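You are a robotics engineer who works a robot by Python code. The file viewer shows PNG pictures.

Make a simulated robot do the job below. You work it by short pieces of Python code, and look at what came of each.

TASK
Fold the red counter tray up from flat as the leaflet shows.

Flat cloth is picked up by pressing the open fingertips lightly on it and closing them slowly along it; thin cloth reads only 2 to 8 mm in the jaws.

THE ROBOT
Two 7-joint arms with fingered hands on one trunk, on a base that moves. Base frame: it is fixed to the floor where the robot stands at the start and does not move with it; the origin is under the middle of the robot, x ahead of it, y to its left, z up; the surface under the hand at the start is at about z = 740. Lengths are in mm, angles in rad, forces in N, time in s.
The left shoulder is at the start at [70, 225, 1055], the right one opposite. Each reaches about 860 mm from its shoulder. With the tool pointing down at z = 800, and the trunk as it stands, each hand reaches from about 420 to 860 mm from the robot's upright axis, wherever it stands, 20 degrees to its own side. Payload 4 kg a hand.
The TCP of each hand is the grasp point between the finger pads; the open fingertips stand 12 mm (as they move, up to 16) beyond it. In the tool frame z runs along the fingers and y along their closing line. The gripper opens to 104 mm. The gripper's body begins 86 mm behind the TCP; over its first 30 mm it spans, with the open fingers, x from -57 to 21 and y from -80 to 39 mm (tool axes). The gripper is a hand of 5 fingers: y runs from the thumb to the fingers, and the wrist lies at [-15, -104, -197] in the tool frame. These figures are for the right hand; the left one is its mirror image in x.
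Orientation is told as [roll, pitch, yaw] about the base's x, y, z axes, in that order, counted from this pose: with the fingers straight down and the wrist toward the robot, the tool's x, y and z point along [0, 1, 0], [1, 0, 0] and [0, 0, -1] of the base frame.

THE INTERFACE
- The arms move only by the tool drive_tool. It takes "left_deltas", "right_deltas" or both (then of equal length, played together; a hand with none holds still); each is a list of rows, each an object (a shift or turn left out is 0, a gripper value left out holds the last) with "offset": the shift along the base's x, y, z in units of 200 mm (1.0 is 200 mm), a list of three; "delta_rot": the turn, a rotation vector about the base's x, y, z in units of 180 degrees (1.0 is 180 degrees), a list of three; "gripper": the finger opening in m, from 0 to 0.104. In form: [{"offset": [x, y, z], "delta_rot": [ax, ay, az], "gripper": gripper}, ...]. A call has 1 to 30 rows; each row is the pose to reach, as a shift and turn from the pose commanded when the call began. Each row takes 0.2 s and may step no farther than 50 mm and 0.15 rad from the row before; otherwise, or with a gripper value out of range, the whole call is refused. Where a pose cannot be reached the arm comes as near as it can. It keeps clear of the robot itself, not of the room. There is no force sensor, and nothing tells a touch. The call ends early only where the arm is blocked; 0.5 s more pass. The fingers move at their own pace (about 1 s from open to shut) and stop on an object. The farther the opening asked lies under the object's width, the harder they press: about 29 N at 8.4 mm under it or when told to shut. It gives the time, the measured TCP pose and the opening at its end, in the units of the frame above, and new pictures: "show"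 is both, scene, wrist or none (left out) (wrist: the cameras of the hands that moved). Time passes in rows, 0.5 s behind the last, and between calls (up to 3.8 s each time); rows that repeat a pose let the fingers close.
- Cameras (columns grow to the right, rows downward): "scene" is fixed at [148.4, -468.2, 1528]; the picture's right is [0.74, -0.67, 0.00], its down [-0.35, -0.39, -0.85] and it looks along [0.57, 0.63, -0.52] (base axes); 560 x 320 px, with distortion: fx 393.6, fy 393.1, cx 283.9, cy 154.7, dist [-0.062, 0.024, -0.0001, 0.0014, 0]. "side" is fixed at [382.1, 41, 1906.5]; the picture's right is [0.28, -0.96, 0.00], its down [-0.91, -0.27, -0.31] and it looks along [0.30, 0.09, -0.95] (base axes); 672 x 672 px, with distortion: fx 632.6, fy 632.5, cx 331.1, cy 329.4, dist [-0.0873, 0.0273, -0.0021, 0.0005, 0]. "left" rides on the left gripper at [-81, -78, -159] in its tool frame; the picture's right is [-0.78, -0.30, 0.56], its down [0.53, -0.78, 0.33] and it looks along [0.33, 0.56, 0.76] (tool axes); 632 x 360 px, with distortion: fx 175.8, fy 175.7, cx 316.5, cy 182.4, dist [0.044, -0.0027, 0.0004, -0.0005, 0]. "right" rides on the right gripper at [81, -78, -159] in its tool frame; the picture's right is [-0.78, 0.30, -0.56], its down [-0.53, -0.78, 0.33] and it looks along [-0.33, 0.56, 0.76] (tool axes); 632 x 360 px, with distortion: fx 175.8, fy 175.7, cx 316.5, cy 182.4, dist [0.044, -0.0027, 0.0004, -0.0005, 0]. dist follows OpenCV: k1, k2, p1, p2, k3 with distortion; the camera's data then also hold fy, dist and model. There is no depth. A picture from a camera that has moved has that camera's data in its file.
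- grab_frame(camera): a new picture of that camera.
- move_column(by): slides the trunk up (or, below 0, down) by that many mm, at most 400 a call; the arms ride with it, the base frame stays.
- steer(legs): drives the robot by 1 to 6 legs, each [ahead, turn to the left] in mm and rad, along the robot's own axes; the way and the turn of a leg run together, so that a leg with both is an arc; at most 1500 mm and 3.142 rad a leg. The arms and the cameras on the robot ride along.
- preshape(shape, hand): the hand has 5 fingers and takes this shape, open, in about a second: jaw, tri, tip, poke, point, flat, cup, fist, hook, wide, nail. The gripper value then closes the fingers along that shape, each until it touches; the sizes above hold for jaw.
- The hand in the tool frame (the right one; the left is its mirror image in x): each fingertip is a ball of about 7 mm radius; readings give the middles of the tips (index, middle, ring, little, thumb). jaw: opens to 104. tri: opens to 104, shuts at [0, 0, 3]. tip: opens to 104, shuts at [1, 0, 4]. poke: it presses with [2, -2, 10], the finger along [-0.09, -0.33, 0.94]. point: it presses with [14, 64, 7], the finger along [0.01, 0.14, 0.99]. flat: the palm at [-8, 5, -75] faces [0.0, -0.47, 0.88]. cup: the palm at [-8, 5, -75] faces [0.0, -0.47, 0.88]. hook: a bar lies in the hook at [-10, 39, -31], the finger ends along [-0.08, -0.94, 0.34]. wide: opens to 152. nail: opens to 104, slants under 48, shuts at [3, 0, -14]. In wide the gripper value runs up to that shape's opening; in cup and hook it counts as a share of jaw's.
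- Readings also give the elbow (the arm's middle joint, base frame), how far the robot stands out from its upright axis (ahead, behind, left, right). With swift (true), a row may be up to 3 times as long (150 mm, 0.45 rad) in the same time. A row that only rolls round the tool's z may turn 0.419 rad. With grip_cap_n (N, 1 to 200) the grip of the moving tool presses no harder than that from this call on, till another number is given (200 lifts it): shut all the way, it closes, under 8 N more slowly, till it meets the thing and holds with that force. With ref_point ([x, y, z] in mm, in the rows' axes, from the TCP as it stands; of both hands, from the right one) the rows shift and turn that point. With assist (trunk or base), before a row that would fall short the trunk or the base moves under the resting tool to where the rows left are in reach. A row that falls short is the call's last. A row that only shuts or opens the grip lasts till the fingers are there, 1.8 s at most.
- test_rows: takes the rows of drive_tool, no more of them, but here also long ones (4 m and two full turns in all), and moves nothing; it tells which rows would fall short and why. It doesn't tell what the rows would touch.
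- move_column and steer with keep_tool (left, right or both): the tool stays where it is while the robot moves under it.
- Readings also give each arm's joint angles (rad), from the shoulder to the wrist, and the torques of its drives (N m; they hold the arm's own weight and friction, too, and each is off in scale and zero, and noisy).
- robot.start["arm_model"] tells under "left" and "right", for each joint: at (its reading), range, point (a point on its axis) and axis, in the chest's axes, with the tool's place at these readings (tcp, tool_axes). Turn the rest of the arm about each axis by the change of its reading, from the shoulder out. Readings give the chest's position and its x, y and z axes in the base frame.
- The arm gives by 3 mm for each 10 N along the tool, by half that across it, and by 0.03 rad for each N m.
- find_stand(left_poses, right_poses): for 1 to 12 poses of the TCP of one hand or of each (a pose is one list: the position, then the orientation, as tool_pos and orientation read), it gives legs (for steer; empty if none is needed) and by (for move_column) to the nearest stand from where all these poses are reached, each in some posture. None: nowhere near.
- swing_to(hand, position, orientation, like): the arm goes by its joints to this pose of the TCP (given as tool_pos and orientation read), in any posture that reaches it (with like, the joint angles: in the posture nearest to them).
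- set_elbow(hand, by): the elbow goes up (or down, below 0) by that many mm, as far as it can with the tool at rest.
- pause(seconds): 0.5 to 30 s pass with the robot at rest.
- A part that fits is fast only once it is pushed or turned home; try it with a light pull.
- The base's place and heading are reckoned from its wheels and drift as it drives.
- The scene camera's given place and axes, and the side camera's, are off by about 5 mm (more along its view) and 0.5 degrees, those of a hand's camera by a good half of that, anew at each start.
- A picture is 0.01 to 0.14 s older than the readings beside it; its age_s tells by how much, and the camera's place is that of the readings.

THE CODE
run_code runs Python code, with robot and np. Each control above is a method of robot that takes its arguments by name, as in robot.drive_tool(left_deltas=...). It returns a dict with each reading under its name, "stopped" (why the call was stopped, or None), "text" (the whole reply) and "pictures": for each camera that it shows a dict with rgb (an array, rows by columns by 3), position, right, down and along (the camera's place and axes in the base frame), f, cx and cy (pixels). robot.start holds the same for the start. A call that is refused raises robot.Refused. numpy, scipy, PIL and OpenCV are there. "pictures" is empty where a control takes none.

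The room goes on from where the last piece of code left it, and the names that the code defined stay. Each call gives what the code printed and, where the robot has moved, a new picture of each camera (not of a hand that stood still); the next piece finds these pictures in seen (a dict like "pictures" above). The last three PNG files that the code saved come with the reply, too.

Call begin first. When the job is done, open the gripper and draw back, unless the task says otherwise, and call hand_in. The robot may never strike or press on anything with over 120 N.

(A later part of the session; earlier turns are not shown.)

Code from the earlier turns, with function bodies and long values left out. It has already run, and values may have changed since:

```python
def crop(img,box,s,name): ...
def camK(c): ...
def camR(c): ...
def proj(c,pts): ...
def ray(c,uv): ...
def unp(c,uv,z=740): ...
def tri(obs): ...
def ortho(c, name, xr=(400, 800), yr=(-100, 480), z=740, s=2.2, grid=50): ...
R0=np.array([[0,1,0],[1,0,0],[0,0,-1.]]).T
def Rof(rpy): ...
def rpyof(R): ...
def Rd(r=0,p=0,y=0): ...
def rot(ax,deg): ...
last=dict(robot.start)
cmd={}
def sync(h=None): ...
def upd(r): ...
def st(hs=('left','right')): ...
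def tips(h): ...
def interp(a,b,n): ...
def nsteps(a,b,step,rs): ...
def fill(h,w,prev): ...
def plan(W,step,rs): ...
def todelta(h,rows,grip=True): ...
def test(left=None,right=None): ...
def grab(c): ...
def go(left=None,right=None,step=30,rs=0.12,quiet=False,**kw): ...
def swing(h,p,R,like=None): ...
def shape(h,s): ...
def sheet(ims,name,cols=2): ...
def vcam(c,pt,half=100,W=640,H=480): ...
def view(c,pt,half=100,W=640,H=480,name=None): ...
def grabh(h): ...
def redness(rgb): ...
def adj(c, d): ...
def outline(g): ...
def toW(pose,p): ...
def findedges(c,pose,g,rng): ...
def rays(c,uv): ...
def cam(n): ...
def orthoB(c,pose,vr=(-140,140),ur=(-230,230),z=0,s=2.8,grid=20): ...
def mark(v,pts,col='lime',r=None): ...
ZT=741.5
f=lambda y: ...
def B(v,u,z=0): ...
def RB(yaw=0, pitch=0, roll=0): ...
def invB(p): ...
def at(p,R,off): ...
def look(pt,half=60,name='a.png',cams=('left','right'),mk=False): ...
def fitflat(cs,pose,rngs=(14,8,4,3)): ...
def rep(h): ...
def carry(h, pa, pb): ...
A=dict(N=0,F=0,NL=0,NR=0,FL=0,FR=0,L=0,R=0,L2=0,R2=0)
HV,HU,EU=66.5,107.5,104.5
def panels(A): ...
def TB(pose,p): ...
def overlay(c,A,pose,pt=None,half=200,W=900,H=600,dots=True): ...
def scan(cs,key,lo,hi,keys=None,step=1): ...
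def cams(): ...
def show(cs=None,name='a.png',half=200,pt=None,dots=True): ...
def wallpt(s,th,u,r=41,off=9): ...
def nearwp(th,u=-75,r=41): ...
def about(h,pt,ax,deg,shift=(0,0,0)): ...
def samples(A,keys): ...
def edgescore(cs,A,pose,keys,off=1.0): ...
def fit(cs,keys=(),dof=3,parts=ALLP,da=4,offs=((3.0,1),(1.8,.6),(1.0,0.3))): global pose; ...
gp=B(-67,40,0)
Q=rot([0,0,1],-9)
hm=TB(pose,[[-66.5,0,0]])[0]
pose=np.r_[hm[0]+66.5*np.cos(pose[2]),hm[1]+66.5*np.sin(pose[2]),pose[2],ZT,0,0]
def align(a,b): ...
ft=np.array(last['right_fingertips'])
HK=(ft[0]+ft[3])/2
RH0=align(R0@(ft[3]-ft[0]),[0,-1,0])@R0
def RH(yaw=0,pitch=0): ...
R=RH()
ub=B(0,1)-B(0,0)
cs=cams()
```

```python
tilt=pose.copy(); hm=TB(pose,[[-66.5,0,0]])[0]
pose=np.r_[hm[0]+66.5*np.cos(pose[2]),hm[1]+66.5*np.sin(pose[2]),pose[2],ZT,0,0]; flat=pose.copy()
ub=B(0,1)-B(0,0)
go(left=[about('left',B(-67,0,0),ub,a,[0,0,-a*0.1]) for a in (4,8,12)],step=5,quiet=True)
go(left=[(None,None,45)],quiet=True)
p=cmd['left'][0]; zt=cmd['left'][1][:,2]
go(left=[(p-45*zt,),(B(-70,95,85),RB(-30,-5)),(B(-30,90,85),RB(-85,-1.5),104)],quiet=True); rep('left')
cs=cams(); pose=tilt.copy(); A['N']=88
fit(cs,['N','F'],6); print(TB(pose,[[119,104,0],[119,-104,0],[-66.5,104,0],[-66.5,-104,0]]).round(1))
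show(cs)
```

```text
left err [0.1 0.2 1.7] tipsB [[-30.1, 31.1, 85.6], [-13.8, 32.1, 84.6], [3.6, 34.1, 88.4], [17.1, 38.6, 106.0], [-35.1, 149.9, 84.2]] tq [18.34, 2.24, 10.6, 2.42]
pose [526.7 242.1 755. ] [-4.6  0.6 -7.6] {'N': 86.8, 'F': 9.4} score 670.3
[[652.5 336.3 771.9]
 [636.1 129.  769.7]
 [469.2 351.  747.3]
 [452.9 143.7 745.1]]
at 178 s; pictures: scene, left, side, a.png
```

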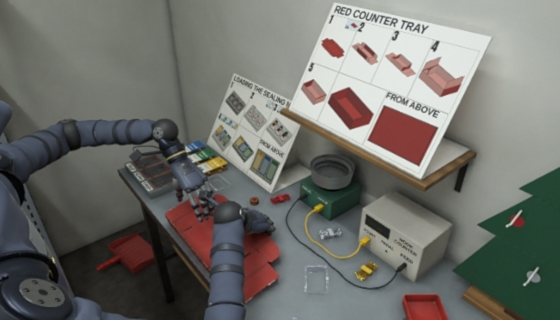

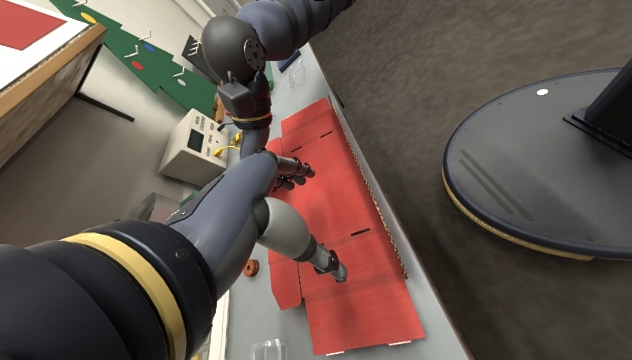

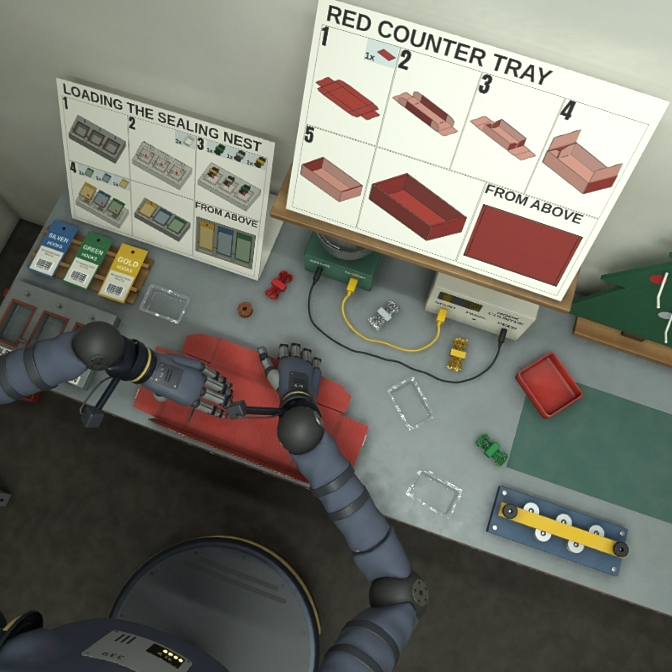

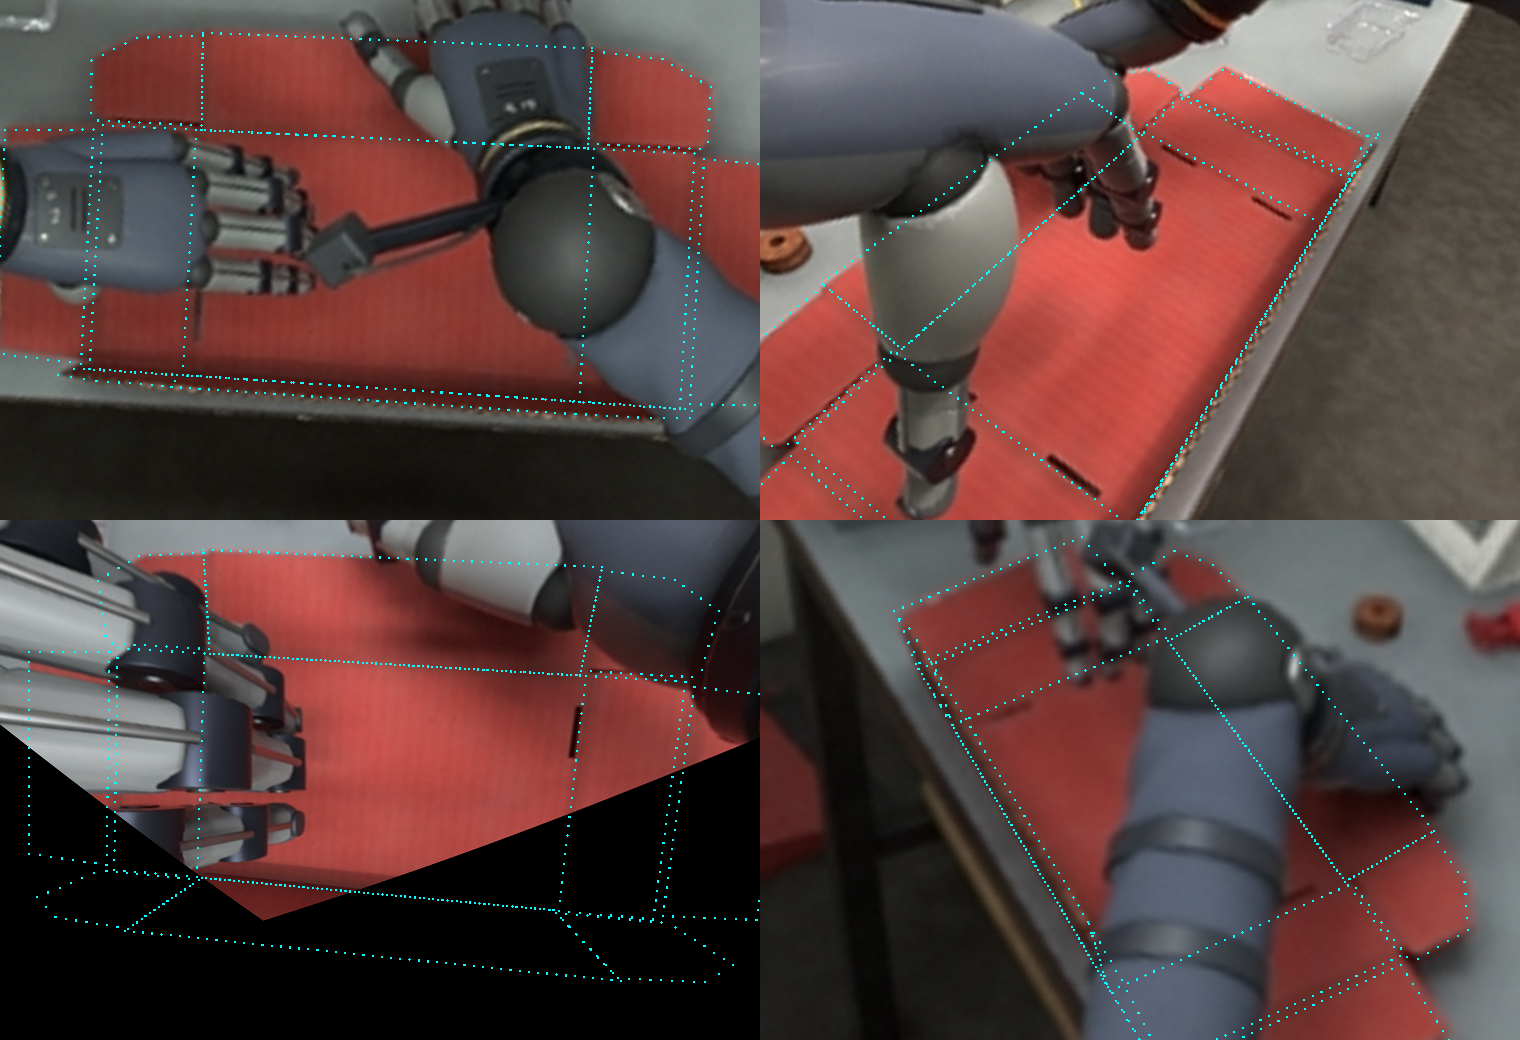

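```python
hm=TB(pose,[[-66.5,0,0]])[0]
pose=np.r_[hm[0]+66.5*np.cos(pose[2]),hm[1]+66.5*np.sin(pose[2]),pose[2],ZT,0,0]; flat=pose.copy()
go(left=[(B(-30,70,50),RB(-87,-1.5)),(B(-30,70,30),)],quiet=True)
go(left=[(B(-30,70,18),)],step=5,quiet=True); rep('left')
R=RH()
go(right=[(at(B(101,-55,22),R,HK),R)],step=4,quiet=True); rep('right')
go(left=[(B(-30,70,3),)],right=[(at(B(99,-55,22),R,HK),R)],step=3,quiet=True); rep('left'); rep('right')
cs=cams(); A['F']=45
scan(cs,'F',0,80); fit(cs,['N','F'],3); show(cs)
```

```text
left err [0.2 0.8 0.2] tipsB [[-32.3, 11.7, 17.0], [-16.0, 12.1, 16.1], [1.5, 13.4, 20.0], [15.1, 17.4, 37.6], [-32.8, 130.6, 15.7]] tq [15.61, 3.18, 9.74, 3.27]
right err [-0.  -0.4  1. ] tipsB [[102.9, -26.2, 21.9], [108.6, -41.6, 12.1], [106.8, -62.5, 13.1], [101.0, -84.5, 22.8], [109.5, 9.6, 56.5]] tq [13.66, -1.09, 4.79, 5.88]
left err [0.9 0.4 6.8] tipsB [[-31.8, 11.4, 9.3], [-15.2, 11.1, 8.8], [2.0, 13.0, 12.5], [15.4, 17.2, 30.2], [-31.6, 130.8, 6.8]] tq [11.36, 3.43, 3.26, -0.11]
right err [-2.6  1.7  1.8] tipsB [[96.6, -24.5, 23.2], [103.9, -39.7, 12.9], [102.2, -60.6, 13.9], [96.4, -82.6, 23.5], [104.6, 11.6, 57.3]] tq [15.91, -0.65, 6.49, 6.72]
F 42.0 score 85.5 median 55.1
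pose [523.3 242.6 741.5] [-7.  0.  0.] {'N': 85.0, 'F': 42.8} score 684.5
at 183 s; pictures: scene, right, left, side, a.png
```

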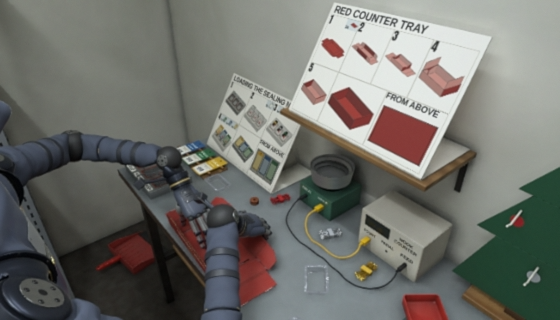

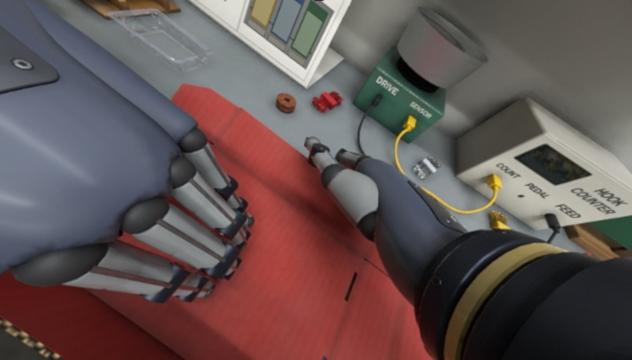

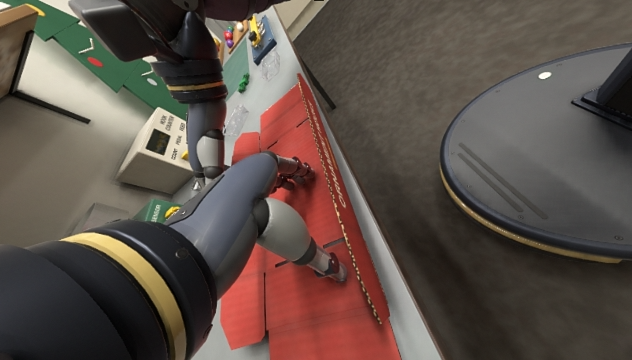

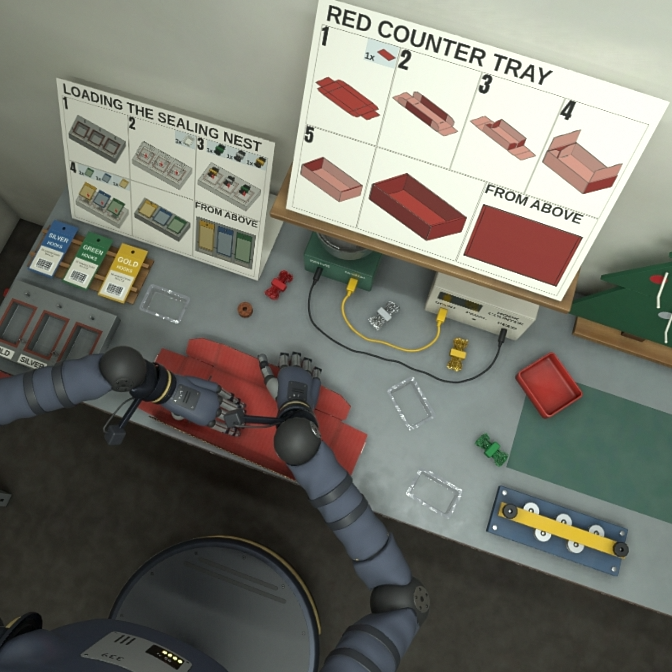

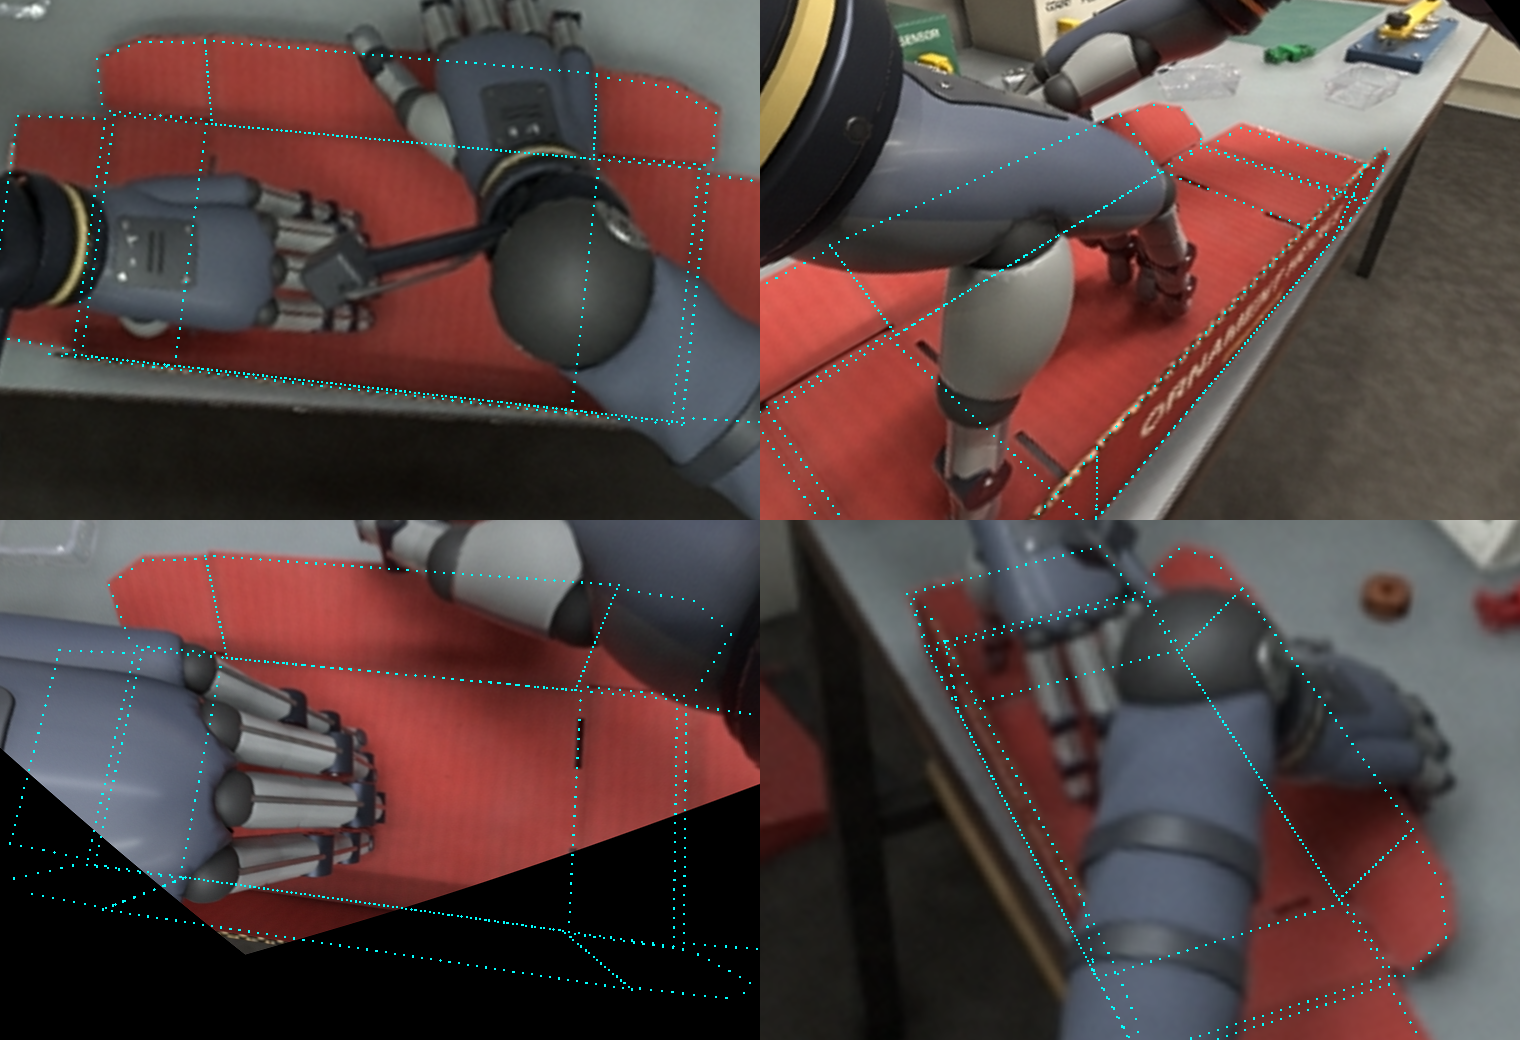

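```python
flat=pose.copy(); A0=dict(A)
pose[3]+=3; pose[5]=np.radians(-3); A['F']=36
fit(cs,['N','F'],6); fit(cs,['N','F'],6)
print(TB(pose,[[66.5,104,0],[66.5,-104,0],[-66.5,104,0],[-66.5,-104,0]]).round(1)); rep('right'); rep('left')
show(cs)
```

```text
pose [522.3 241.6 744.3] [-6.9  0.6 -1.4] {'N': 87.0, 'F': 35.4} score 748.8
pose [522.4 241.6 744.2] [-6.9  0.5 -1.5] {'N': 87.1, 'F': 36.3} score 747.9
[[600.9 336.8 746.9]
 [575.9 130.3 744.9]
 [468.9 352.8 743.5]
 [443.9 146.3 741.5]]
right err [-2.6  1.7  1.8] tipsB [[102.3, -19.5, 20.4], [110.3, -34.4, 10.1], [109.4, -55.3, 11.2], [104.5, -77.6, 20.8], [108.9, 16.8, 54.5]] tq [15.91, -0.65, 6.49, 6.72]
left err [0.9 0.4 6.8] tipsB [[-27.4, 11.1, 6.6], [-10.8, 11.5, 6.1], [6.3, 14.1, 9.8], [19.6, 18.8, 27.5], [-32.0, 130.5, 4.1]] tq [11.36, 3.43, 3.26, -0.11]
at 183 s; pictures: a.png
```

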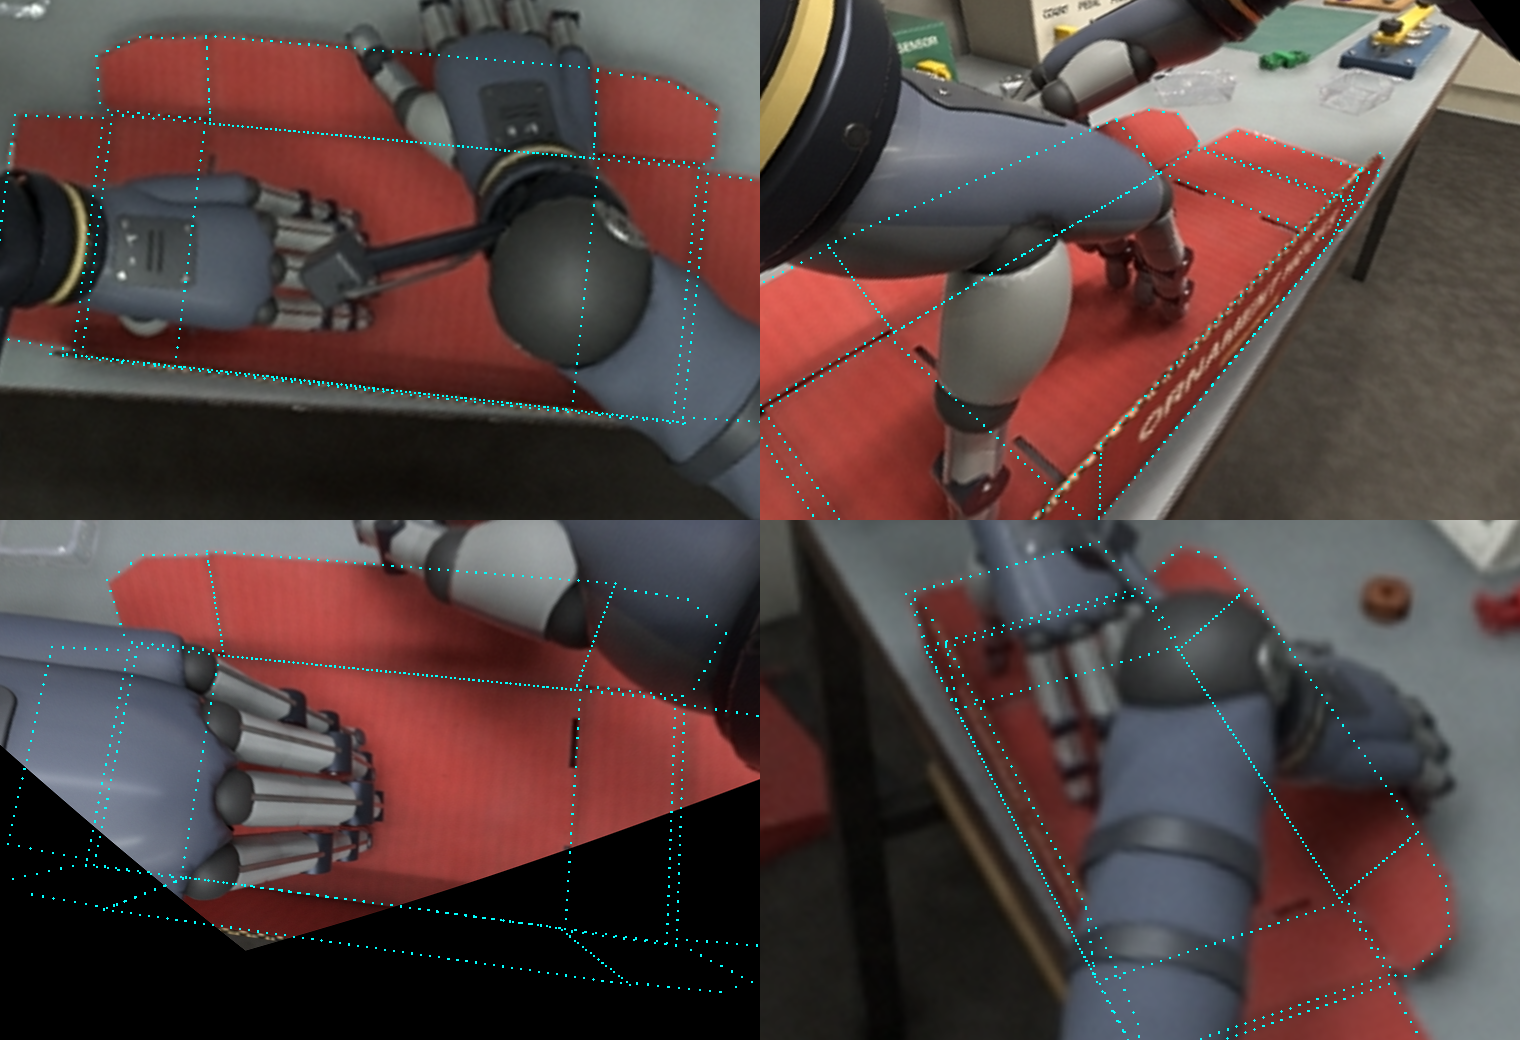

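```python
pose=np.r_[pose[:3],ZT,0,0]
ax=cmd['left'][1][:,0]  # tool x
pt=tips('left')[4]
q=about('left',pt,ax,1.6); 
if q[0][2]>cmd['left'][0][2]: q=about('left',pt,ax,-1.6)
go(left=[q],quiet=True); rep('left')
def farwp(th,r=41,u=-50):
    R=RH(); return (at(wallpt(1,th,u,r,8),R,HK),R)
go(right=[farwp(t) for t in range(50,91,5)],quiet=True); rep('right'); rep('left')
cs=cams(); scan(cs,'F',60,110); fit(cs,['N','F'],3); show(cs)
```

```text
left err [ 0.8 -3.   8.6] tipsB [[-26.9, 7.9, 8.6], [-10.4, 9.9, 8.1], [6.8, 10.9, 11.8], [20.1, 15.4, 29.5], [-33.5, 123.2, 6.6]] tq [9.61, 4.77, 2.23, -0.04]
right err [-1.5  1.5  0.6] tipsB [[73.0, -19.8, 40.7], [80.4, -34.9, 30.3], [78.6, -55.8, 31.2], [72.0, -78.0, 40.9], [81.0, 16.0, 75.1]] tq [13.36, -0.47, 4.89, 6.12]
left err [ 0.5 -2.6  8.6] tipsB [[-27.2, 8.2, 8.6], [-10.6, 9.1, 7.7], [6.4, 11.3, 11.8], [19.7, 15.7, 29.5], [-31.8, 123.7, 7.2]] tq [10.03, 3.79, 2.4, -0.11]
F 94.0 score 201.3 median 101.7
pose [523.3 241.3 741.5] [-7.  0.  0.] {'N': 86.7, 'F': 94.6} score 831.1
at 189 s; pictures: scene, right, left, side, a.png
```

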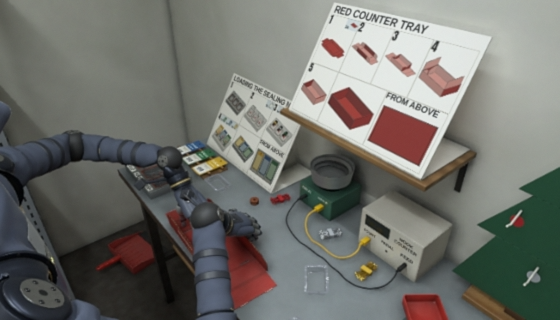

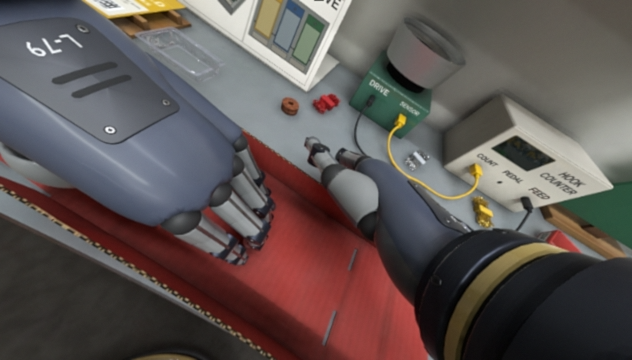

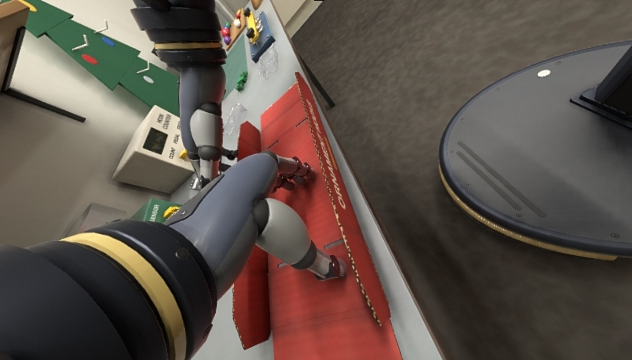

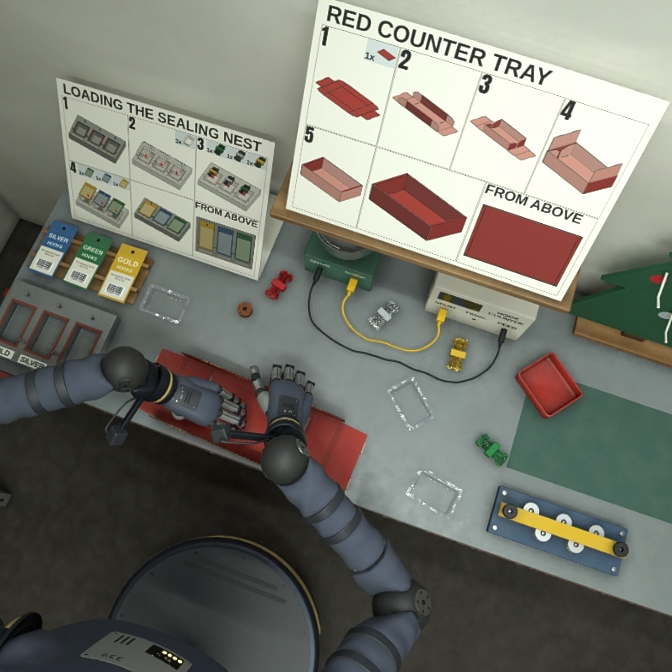

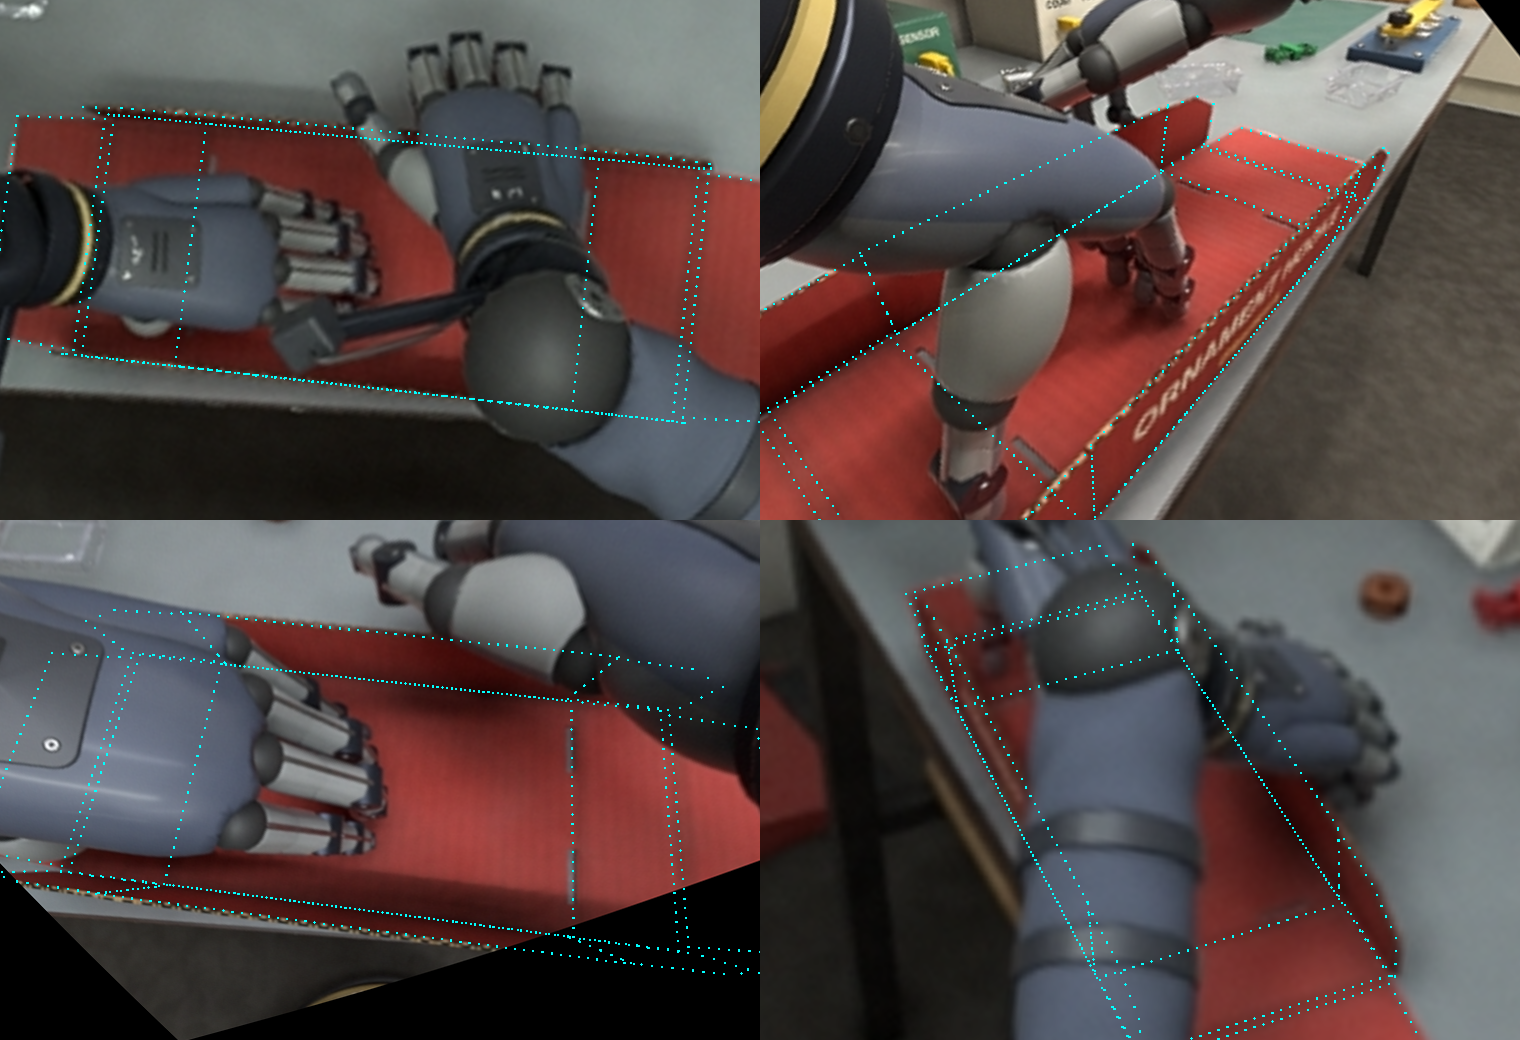

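```python
go(right=[farwp(t) for t in (95,100,105,110,114,117)],quiet=True); rep('right')
cs=cams(); scan(cs,'F',108,140)
show(cs,'b.png')
go(right=[farwp(t) for t in (110,100,90,80,70)],quiet=True); rep('right')
cs=cams(); scan(cs,'F',70,110); fit(cs,['N','F'],3); show(cs)
```

```text
right err [-1.9  0.7  2. ] tipsB [[53.8, -21.2, 41.9], [60.7, -35.7, 31.0], [59.0, -56.5, 31.9], [52.5, -78.8, 41.6], [61.0, 15.3, 75.7]] tq [11.38, -0.87, 4.14, 5.66]
F 120.0 score 192.1 median 144.9
right err [-2.5  1.3 -0.6] tipsB [[86.3, -20.6, 34.7], [93.1, -35.2, 23.9], [91.3, -56.1, 25.0], [84.7, -78.2, 34.9], [93.8, 16.1, 68.1]] tq [13.45, -0.56, 5.3, 5.44]
F 86.0 score 212.4 median 134.6
pose [522.9 240.7 741.5] [-6.9  0.   0. ] {'N': 87.3, 'F': 85.9} score 801.6
at 198 s; pictures: scene, right, side, b.png, a.png
```

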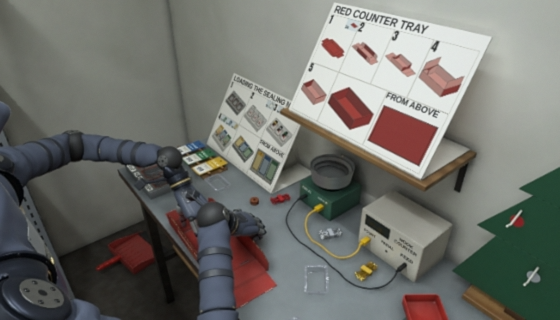

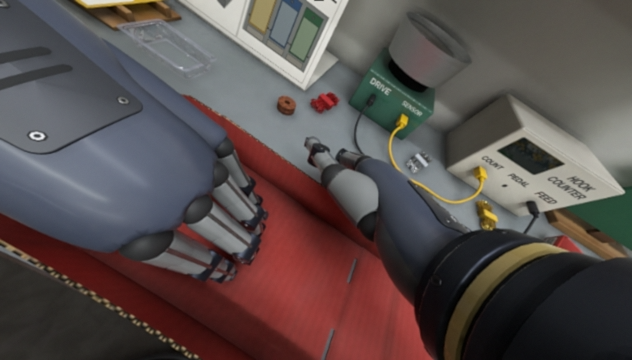

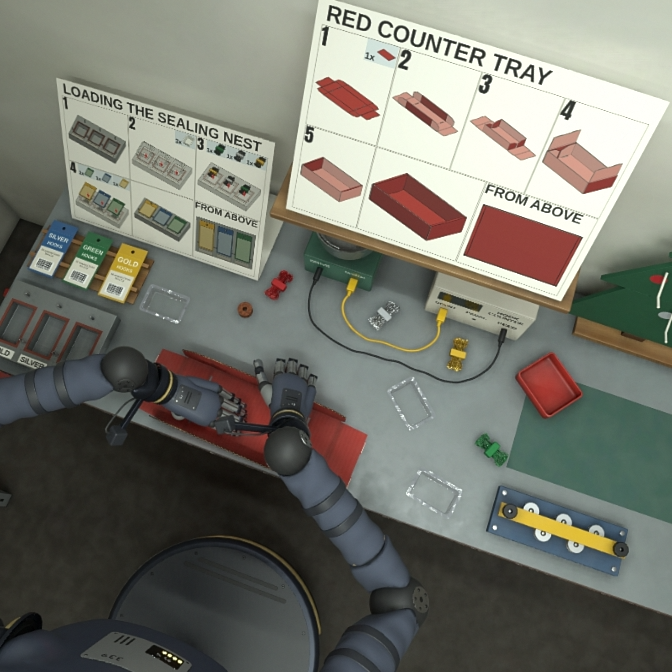

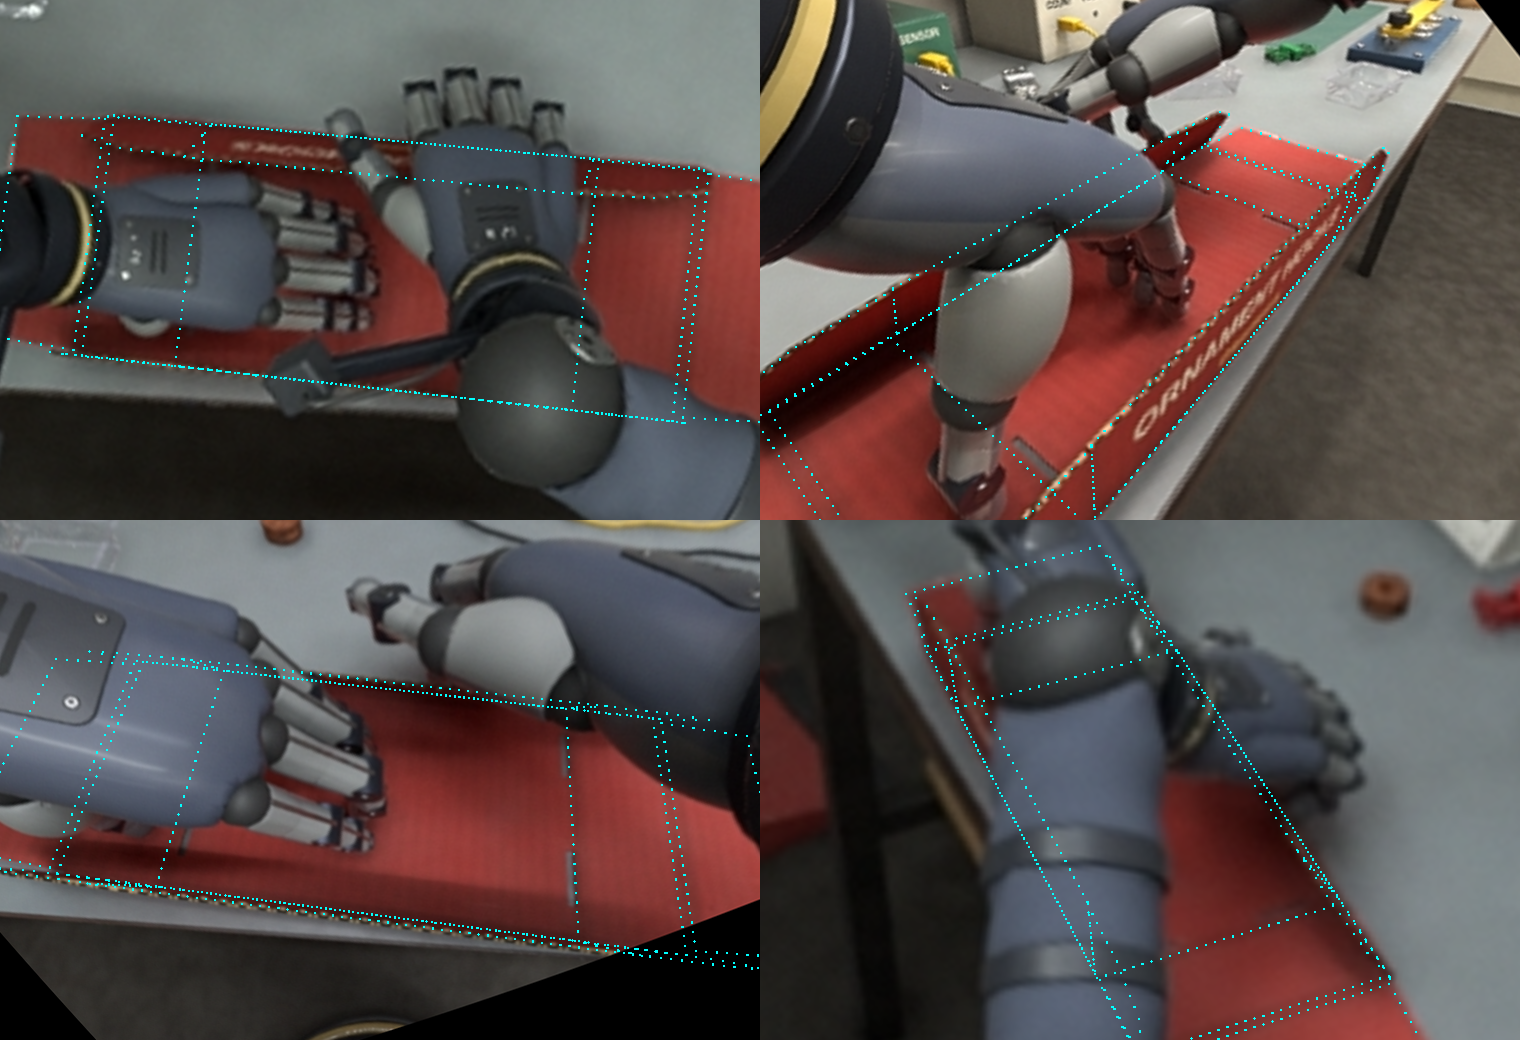

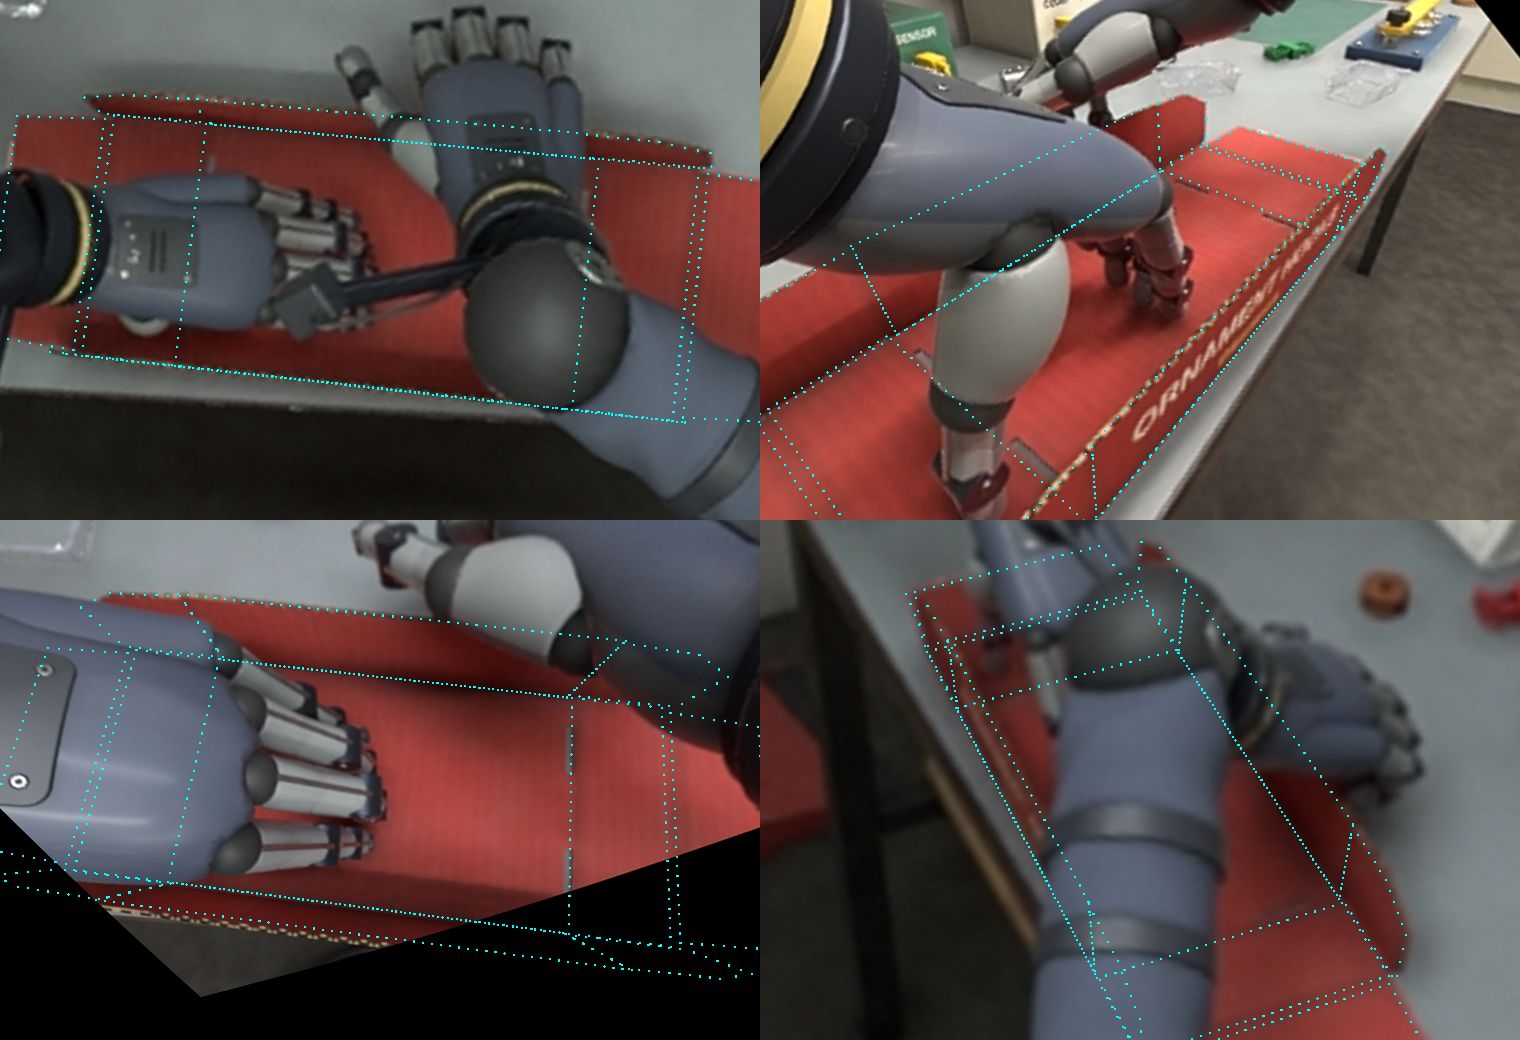

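```python
go(right=[farwp(t) for t in (80,90,100,110,115,119,122,122,122,115,105,95,85,70)],quiet=True)
R=RH()
go(right=[(at(B(100,-50,80),R,HK),R),(B(20,-150,110),RB(35))],quiet=True)
cs=cams(); scan(cs,'F',70,110); fit(cs,['N','F'],3); show(cs)
```

```text
F 88.0 score 237.3 median 130.2
pose [523.5 241.9 741.5] [-6.9  0.   0. ] {'N': 88.7, 'F': 89.5} score 992.7
at 206 s; pictures: scene, right, side, a.png
```

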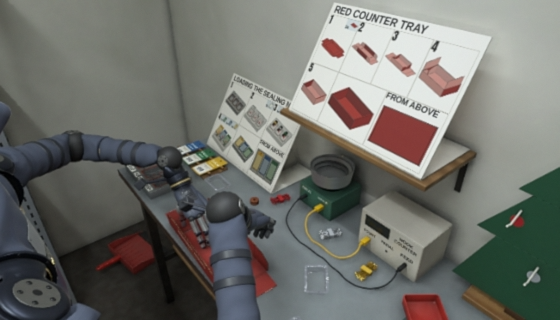

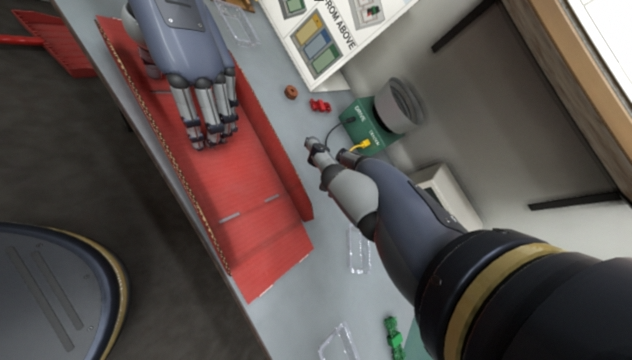

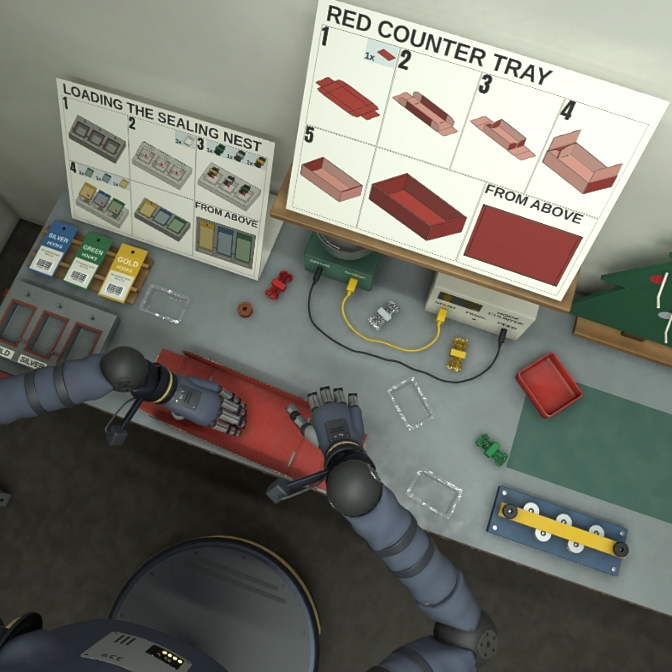

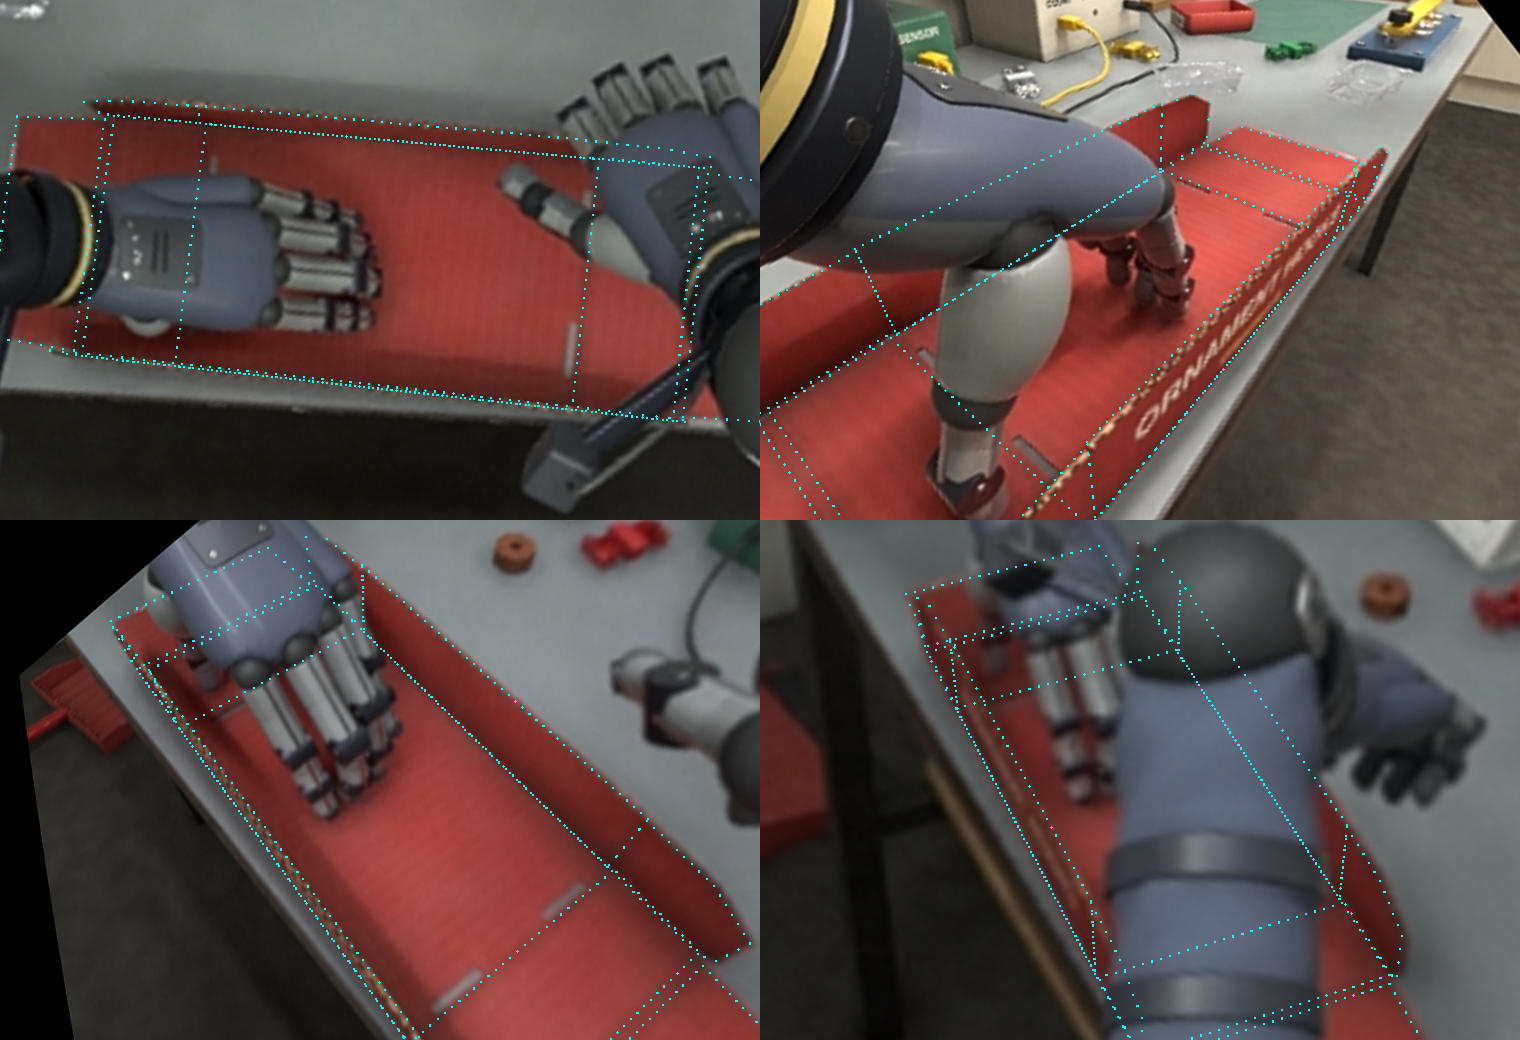

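```python
shape('right','point'); upd(robot.pause(seconds=2)); print(last['right_fingertips'])
PT=np.array(last['right_fingertips'][0])
def earpt(s,q,a,e=43,z=25,off=10):
    # s: -1 near,+1 far ; q: +1 left,-1 right
    t=np.radians(a); return B(s*(HV-e*np.sin(t)+off*np.cos(t)),q*(EU+e*np.cos(t)+off*np.sin(t)),z)
RP=RB(50,12)
print(((np.array(last['right_fingertips'])-PT)@RP.T).round(1))
go(right=[(at(earpt(-1,-1,-12,z=90),RP,PT),RP),(at(earpt(-1,-1,-12),RP,PT),RP)]); rep('right')
cs=cams(); show(cs,pt=B(0,-100,25),half=130)
```

```text
right point 96.2 [[13.3, 62.5, 0.2], [-9.5, -7.6, -52.5], [-24.4, -9.9, -55.5], [-38.8, -11.2, -61.1], [17.8, 35.0, -29.1]]
[[13.6, 61.6, 0.0], [-10.0, -6.5, -55.9], [-24.8, -9.1, -62.1], [-36.7, -10.2, -66.7], [17.9, 30.3, -26.7]]
[[  0.    0.    0. ]
 [-24.  -54.8  68.8]
 [-14.8 -66.5  75.4]
 [ -6.8 -75.2  80.2]
 [-21.2 -14.   32.6]]
right [386.1  58.4 779.6] rpy [ 0.1 12.1 42.9] open 96.2 point err [-0.7  0.8  0.3] [-0.   0.1 -0.3]
right err [-0.7  0.8  0.3] tipsB [[-85.8, -143.9, 25.2], [-105.2, -160.2, 57.9]] tq [8.38, 5.77, 5.61, 3.49]
at 214 s; pictures: scene, right, side, a.png
```

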